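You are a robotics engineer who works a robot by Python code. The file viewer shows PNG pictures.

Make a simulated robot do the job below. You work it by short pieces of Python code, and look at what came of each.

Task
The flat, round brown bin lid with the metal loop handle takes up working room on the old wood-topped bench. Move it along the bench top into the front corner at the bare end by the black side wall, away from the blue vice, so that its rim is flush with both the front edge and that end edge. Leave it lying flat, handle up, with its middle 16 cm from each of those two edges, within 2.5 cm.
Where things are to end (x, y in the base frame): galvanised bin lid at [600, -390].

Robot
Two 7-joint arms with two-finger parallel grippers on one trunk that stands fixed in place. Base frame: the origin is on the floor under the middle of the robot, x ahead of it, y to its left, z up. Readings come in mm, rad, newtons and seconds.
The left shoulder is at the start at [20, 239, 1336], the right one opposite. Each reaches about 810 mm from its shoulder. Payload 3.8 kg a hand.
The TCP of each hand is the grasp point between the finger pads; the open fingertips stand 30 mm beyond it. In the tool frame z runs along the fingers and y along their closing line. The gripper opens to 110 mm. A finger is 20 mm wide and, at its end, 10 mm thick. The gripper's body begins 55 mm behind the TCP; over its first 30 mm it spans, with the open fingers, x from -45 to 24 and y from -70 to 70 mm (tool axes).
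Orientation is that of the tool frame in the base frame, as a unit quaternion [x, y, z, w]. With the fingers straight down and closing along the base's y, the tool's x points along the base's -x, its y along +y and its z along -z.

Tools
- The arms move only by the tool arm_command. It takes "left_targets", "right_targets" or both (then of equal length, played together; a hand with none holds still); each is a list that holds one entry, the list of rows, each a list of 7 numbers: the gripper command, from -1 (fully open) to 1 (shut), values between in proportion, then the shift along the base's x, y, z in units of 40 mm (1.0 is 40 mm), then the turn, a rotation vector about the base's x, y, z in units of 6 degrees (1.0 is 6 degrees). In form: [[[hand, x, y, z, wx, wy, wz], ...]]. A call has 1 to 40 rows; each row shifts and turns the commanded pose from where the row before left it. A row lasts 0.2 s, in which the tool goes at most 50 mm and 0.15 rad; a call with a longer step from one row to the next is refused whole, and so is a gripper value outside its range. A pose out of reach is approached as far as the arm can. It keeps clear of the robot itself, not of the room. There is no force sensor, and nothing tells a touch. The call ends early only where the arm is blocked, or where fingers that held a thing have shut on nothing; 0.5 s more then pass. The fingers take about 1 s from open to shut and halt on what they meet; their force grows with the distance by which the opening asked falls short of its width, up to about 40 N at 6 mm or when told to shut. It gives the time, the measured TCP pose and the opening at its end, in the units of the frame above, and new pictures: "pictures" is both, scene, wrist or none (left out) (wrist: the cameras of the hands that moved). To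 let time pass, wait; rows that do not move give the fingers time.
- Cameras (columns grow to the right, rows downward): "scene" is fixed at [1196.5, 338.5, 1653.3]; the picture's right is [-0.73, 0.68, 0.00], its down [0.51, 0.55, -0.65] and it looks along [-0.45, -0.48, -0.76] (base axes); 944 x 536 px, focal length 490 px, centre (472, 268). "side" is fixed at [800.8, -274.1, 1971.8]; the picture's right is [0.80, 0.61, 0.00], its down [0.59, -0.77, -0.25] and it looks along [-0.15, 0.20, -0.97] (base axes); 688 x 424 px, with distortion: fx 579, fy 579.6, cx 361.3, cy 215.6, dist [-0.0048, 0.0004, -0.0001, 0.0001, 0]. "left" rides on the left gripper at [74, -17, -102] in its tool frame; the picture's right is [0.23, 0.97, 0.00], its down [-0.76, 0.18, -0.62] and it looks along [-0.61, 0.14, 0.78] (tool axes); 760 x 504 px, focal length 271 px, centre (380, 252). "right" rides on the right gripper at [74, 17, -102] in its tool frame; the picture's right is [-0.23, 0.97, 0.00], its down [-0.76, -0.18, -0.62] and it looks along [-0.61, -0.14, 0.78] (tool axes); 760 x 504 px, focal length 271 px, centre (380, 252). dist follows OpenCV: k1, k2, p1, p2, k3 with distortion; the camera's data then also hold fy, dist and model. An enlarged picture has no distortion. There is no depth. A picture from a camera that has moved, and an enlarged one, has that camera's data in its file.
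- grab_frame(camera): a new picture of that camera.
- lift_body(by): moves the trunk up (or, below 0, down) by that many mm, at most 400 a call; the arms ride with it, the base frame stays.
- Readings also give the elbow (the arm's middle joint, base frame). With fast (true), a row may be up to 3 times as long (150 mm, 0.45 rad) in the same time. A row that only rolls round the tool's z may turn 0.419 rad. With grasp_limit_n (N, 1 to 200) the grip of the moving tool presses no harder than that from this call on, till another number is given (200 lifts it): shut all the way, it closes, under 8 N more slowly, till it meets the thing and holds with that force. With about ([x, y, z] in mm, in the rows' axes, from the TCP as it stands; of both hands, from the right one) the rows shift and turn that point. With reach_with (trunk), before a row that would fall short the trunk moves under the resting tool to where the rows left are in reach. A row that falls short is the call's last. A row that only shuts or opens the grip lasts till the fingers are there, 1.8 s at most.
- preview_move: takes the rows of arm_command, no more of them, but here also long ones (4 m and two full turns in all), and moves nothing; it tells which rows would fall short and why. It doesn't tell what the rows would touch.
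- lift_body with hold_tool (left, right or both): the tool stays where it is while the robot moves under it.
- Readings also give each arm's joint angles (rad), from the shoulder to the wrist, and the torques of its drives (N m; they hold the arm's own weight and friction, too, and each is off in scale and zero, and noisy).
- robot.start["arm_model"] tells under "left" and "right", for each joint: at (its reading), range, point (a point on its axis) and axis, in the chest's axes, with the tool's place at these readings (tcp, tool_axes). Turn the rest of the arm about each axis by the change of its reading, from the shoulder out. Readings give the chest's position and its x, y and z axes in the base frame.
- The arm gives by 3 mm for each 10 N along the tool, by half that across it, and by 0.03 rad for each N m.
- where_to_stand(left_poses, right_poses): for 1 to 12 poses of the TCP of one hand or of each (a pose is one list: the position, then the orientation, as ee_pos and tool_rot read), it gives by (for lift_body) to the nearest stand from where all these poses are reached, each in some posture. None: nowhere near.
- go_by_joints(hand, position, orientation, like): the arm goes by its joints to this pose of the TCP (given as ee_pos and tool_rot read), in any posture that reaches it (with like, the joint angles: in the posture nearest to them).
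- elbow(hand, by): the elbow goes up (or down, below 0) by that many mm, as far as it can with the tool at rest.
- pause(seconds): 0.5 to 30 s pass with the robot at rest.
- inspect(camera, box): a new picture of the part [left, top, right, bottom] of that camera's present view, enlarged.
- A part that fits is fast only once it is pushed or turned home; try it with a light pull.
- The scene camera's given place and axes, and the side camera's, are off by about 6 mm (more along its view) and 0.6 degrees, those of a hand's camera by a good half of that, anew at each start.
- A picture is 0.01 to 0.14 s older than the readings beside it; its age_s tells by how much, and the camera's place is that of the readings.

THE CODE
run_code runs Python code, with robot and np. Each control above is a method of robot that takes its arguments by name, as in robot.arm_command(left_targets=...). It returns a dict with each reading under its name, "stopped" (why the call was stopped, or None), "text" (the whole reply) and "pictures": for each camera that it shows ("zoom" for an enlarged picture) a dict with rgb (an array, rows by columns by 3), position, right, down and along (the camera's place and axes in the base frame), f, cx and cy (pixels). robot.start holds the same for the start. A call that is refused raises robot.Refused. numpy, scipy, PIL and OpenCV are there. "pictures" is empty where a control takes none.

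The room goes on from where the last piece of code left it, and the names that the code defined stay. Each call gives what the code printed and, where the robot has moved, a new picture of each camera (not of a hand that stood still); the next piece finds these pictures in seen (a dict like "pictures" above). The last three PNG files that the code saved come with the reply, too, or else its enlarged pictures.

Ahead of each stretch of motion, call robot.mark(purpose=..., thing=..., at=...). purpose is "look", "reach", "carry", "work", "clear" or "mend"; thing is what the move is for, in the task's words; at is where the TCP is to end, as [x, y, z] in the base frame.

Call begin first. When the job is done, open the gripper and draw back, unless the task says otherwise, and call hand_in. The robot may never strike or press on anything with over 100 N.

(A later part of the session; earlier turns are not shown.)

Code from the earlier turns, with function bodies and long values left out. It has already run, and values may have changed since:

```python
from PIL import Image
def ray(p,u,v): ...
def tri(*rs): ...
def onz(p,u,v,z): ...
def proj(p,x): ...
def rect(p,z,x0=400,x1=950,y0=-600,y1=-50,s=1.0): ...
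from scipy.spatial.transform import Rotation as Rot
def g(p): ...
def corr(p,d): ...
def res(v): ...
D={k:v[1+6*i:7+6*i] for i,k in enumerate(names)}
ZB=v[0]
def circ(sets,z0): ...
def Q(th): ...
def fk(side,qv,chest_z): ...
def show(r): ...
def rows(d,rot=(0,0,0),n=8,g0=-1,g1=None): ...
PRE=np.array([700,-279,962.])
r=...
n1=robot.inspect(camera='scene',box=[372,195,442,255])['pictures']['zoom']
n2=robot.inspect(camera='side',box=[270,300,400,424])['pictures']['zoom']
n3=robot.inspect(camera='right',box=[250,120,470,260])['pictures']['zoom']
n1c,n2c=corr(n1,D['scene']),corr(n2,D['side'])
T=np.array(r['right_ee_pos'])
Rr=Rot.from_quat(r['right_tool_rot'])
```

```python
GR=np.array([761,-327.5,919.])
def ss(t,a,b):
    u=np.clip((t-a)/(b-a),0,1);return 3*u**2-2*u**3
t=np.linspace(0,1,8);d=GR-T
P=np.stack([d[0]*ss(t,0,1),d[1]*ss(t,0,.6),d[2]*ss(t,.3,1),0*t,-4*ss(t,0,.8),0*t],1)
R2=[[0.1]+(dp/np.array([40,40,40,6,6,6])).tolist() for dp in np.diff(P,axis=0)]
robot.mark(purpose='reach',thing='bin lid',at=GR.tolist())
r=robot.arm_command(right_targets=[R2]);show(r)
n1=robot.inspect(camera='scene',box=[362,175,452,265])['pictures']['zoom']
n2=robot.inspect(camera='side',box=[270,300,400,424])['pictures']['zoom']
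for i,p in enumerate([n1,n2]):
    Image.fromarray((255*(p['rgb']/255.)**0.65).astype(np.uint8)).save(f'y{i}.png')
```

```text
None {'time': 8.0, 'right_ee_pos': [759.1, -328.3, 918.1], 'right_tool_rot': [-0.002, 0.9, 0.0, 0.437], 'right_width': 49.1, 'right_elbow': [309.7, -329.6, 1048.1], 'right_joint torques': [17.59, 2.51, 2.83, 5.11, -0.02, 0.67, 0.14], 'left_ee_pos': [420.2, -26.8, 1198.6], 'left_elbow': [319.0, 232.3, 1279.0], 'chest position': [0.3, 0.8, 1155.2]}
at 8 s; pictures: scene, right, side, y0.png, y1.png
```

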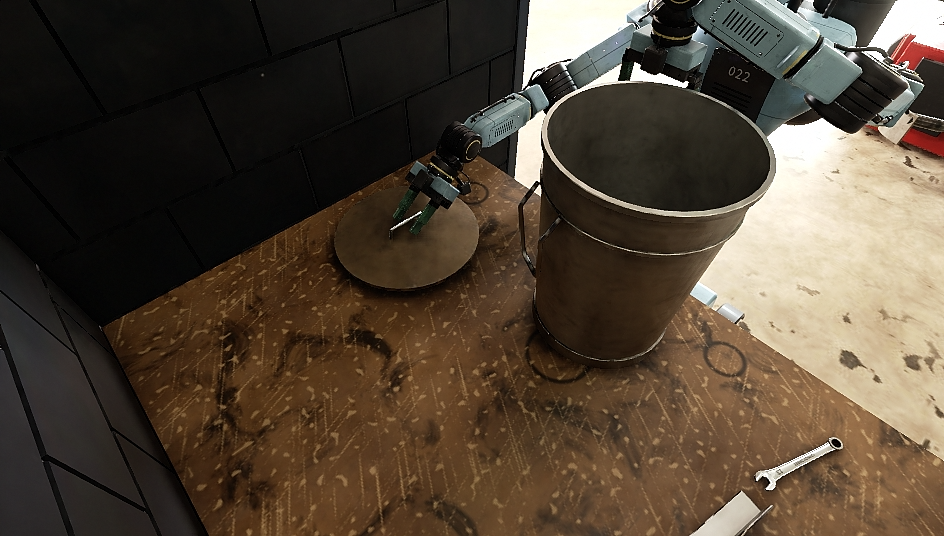

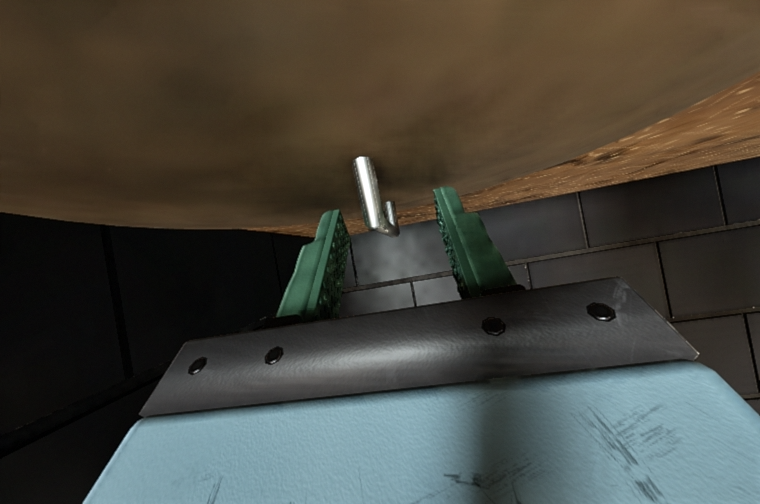

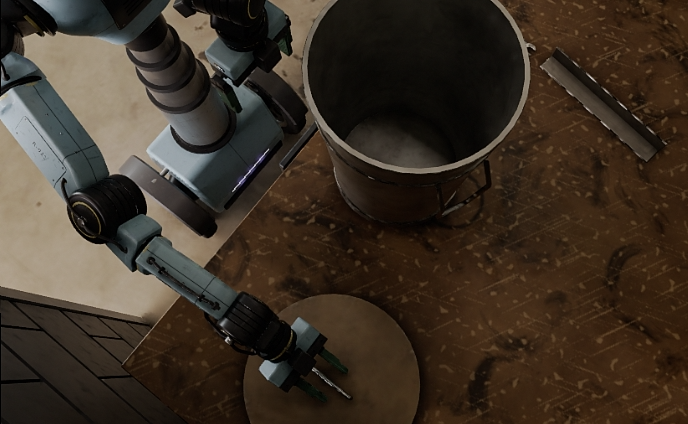

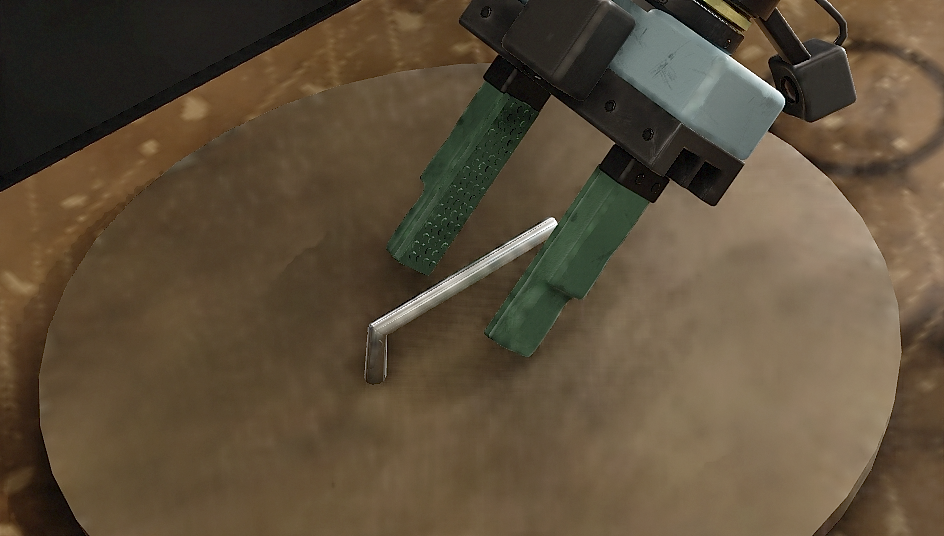

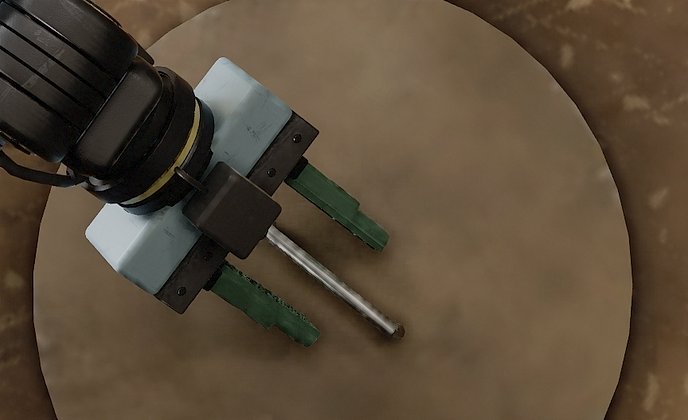

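```python
r=robot.arm_command(right_targets=[[[1,0,0,0,0,0,0]]]);show(r)
if r['stopped'] is None and 3<r['right_width']<13:
    d=np.array([-172.5,-59,0]);END=np.array(r['right_ee_pos'])+d
    t=np.linspace(0,1,12)
    P=np.stack([d[0]*ss(t,0,1),d[1]*ss(t,0,1),4*(ss(t,0,.18)-ss(t,.8,1))],1)
    R3=[[1]+(dp/40).tolist()+[0,0,0] for dp in np.diff(P,axis=0)]
    robot.mark(purpose='carry',thing='bin lid',at=END.tolist())
    r=robot.arm_command(right_targets=[R3]);show(r)
    n1=robot.inspect(camera='scene',box=[340,100,560,270])['pictures']['zoom']
    n2=robot.inspect(camera='side',box=[100,220,370,424])['pictures']['zoom']
    for i,p in enumerate([n1,n2]):
        Image.fromarray((255*(p['rgb']/255.)**0.65).astype(np.uint8)).save(f'y{i}.png')
```

```text
None {'time': 8.8, 'right_ee_pos': [758.7, -328.5, 917.9], 'right_tool_rot': [-0.002, 0.9, 0.0, 0.437], 'right_width': 7.6, 'right_elbow': [309.7, -329.6, 1048.1], 'right_joint torques': [17.59, 1.69, 2.82, 5.46, 0.13, 0.72, 0.14], 'left_ee_pos': [420.2, -27.0, 1198.6], 'left_elbow': [319.0, 232.3, 1279.0], 'chest position': [0.3, 0.6, 1155.2]}
None {'time': 11.3, 'right_ee_pos': [586.8, -387.4, 918.1], 'right_tool_rot': [-0.001, 0.9, 0.0, 0.437], 'right_width': 7.6, 'right_elbow': [157.4, -479.9, 994.8], 'right_joint torques': [13.38, 8.28, 8.02, 4.29, -0.52, 1.33, 0.13], 'left_ee_pos': [420.4, -27.1, 1198.5], 'left_elbow': [318.3, 229.2, 1277.6], 'chest position': [0.5, 0.5, 1154.6]}
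at 11 s; pictures: scene, right, side, y0.png, y1.png
```

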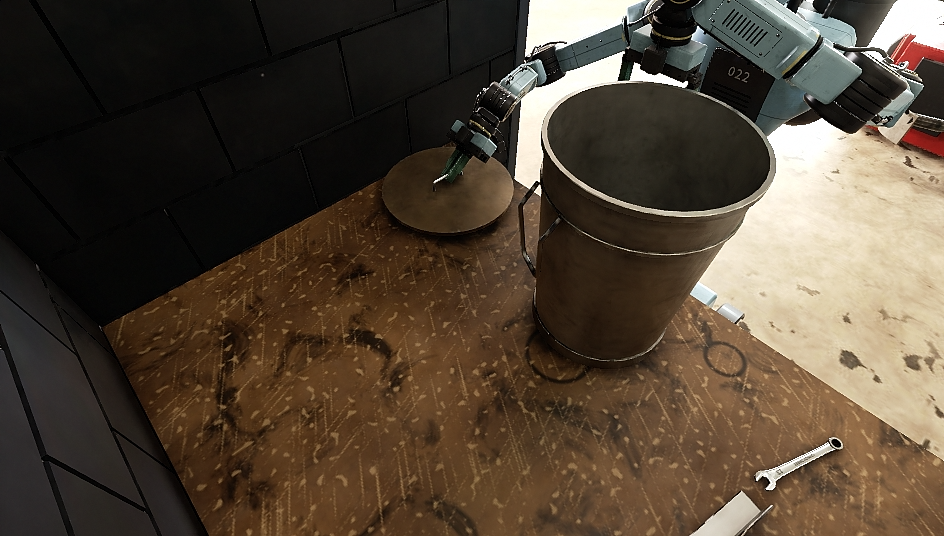

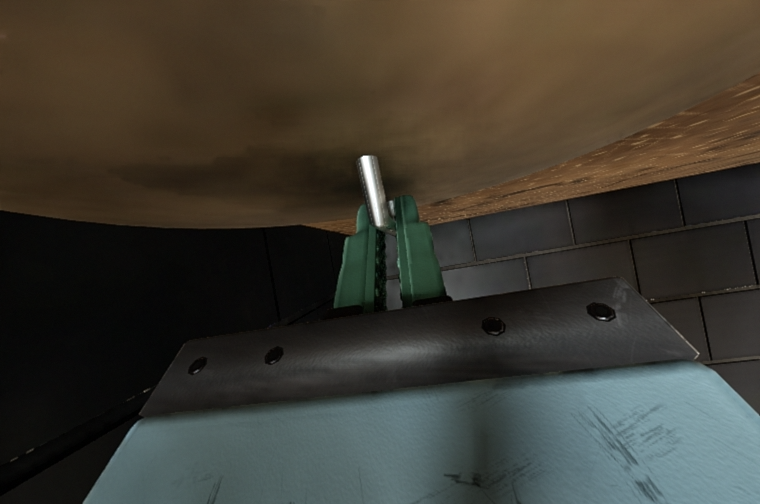

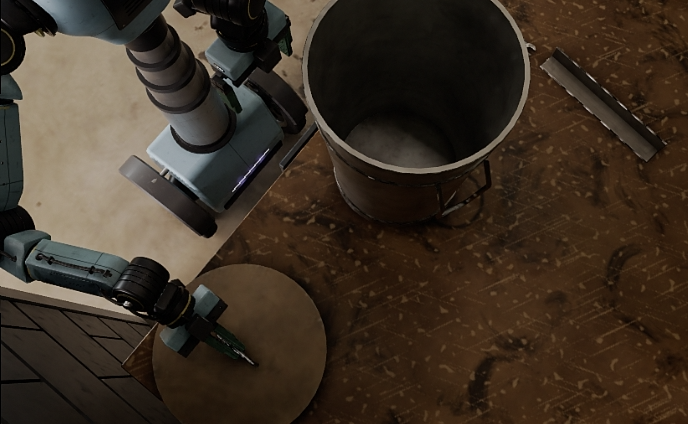

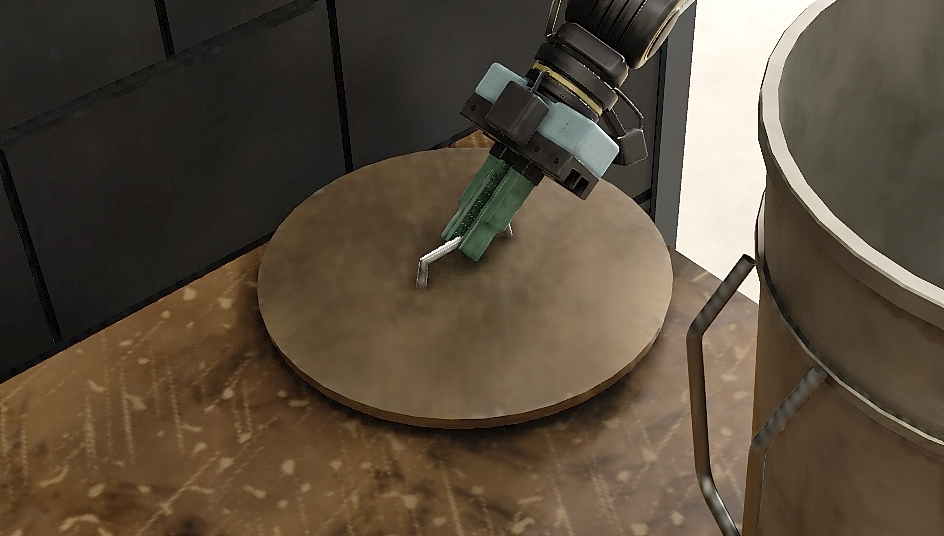

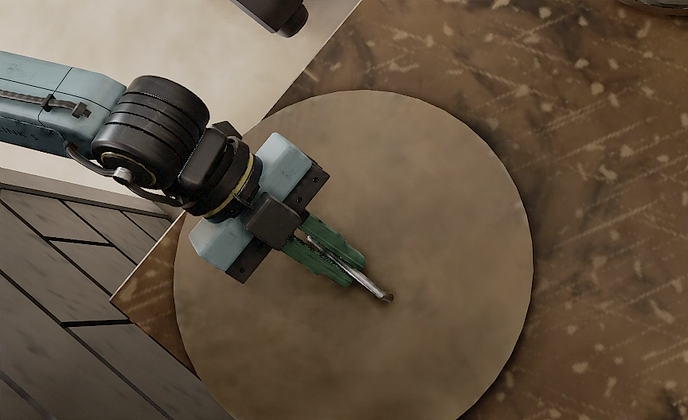

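```python
n1c,n2c=corr(n1,D['scene']),corr(n2,D['side'])
print(circ([(n1c,[(258,285),(450,148),(672,275),(465,419),(330,183)]),(n2c,[(174,280),(365,90),(533,265),(462,417),(232,417)])],[600,-385,874,160]))
print('corner',onz(n2c,109,301,ZB),'front',onz(n2c,360,1,ZB),'end',onz(n1c,0,384,ZB),onz(n2c,195,378,ZB))
print('far end of handle',tri(ray(n1c,424,262),ray(n2c,384,296)))
```

```text
(array([ 604.8, -384.5,  875.3,  160.6]), array([-1.7,  0.5,  0.4, -0.3, -0.8, -0.2, -0.5,  0. ,  1.8,  0.7]))
corner [ 443.31237914 -544.66872358  851.90590099] front [ 443.25280889 -191.66083763  851.90590099] end [ 925.37754683 -543.425921    851.90590099] [ 550.44556664 -546.97758866  851.90590099]
far end of handle (array([ 646.3, -383.2,  908.7]), [1.6, 1.6])
at 11 s; pictures: none, as the robot has not moved
```

```python
d=np.array([-50,0,105.])
robot.mark(purpose='clear',thing='bin lid',at=(np.array(r['right_ee_pos'])+d).tolist())
r=robot.arm_command(right_targets=[[[0.1,0,0,0,0,0,0]]+rows(d,n=6,g0=0.1,g1=-1)]);show(r)
n1=robot.inspect(camera='scene',box=[340,100,560,270])['pictures']['zoom']
n2=robot.inspect(camera='side',box=[100,220,370,424])['pictures']['zoom']
for i,p in enumerate([n1,n2]):
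    Image.fromarray((255*(p['rgb']/255.)**0.65).astype(np.uint8)).save(f'y{i}.png')
```

```text
None {'time': 13.5, 'right_ee_pos': [539.6, -388.5, 1023.8], 'right_tool_rot': [-0.002, 0.898, 0.0, 0.44], 'right_width': 109.7, 'right_elbow': [136.6, -519.7, 1041.5], 'right_joint torques': [10.29, 8.55, 6.66, 2.1, -0.2, 0.51, 0.07], 'left_ee_pos': [420.2, -26.9, 1198.5], 'left_elbow': [320.5, 232.9, 1275.4], 'chest position': [-0.5, -0.6, 1155.6]}
at 14 s; pictures: scene, right, side, y0.png, y1.png
```

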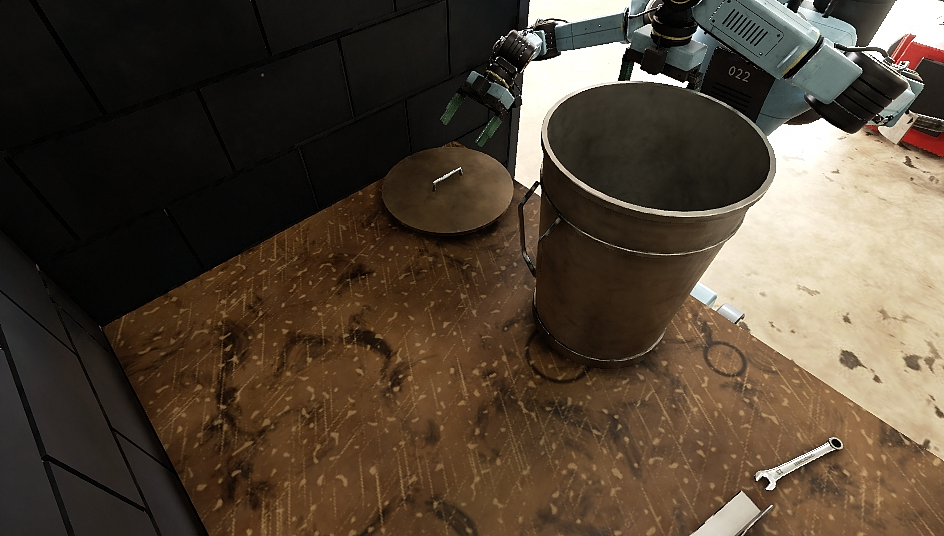

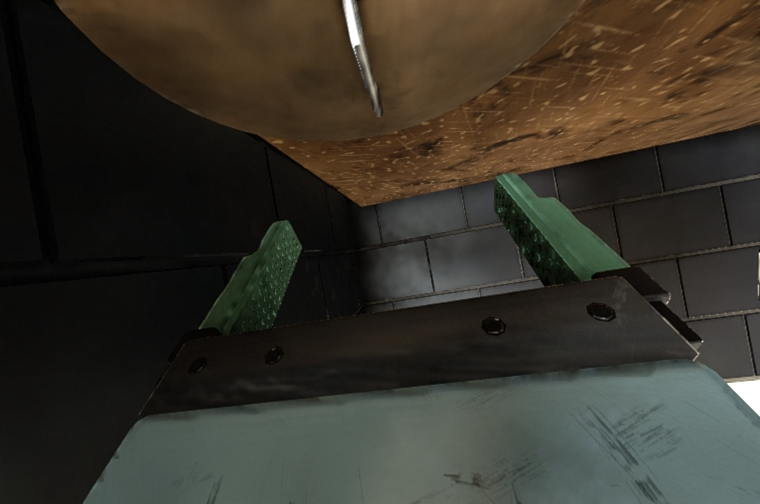

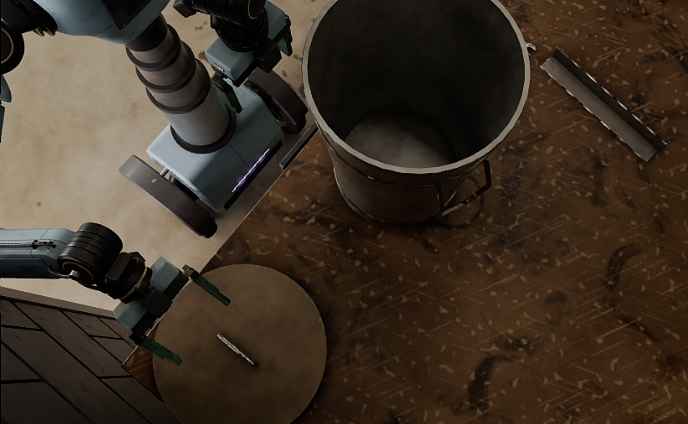

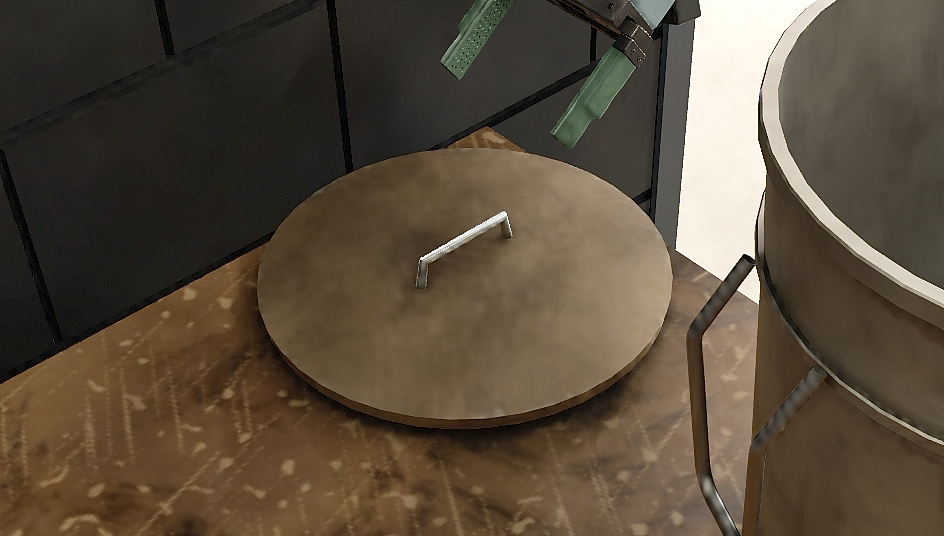

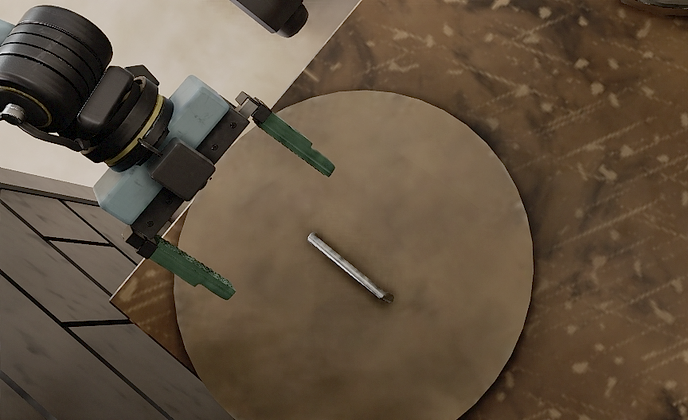

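Request:
hand_in()

```text
Handed in.
```

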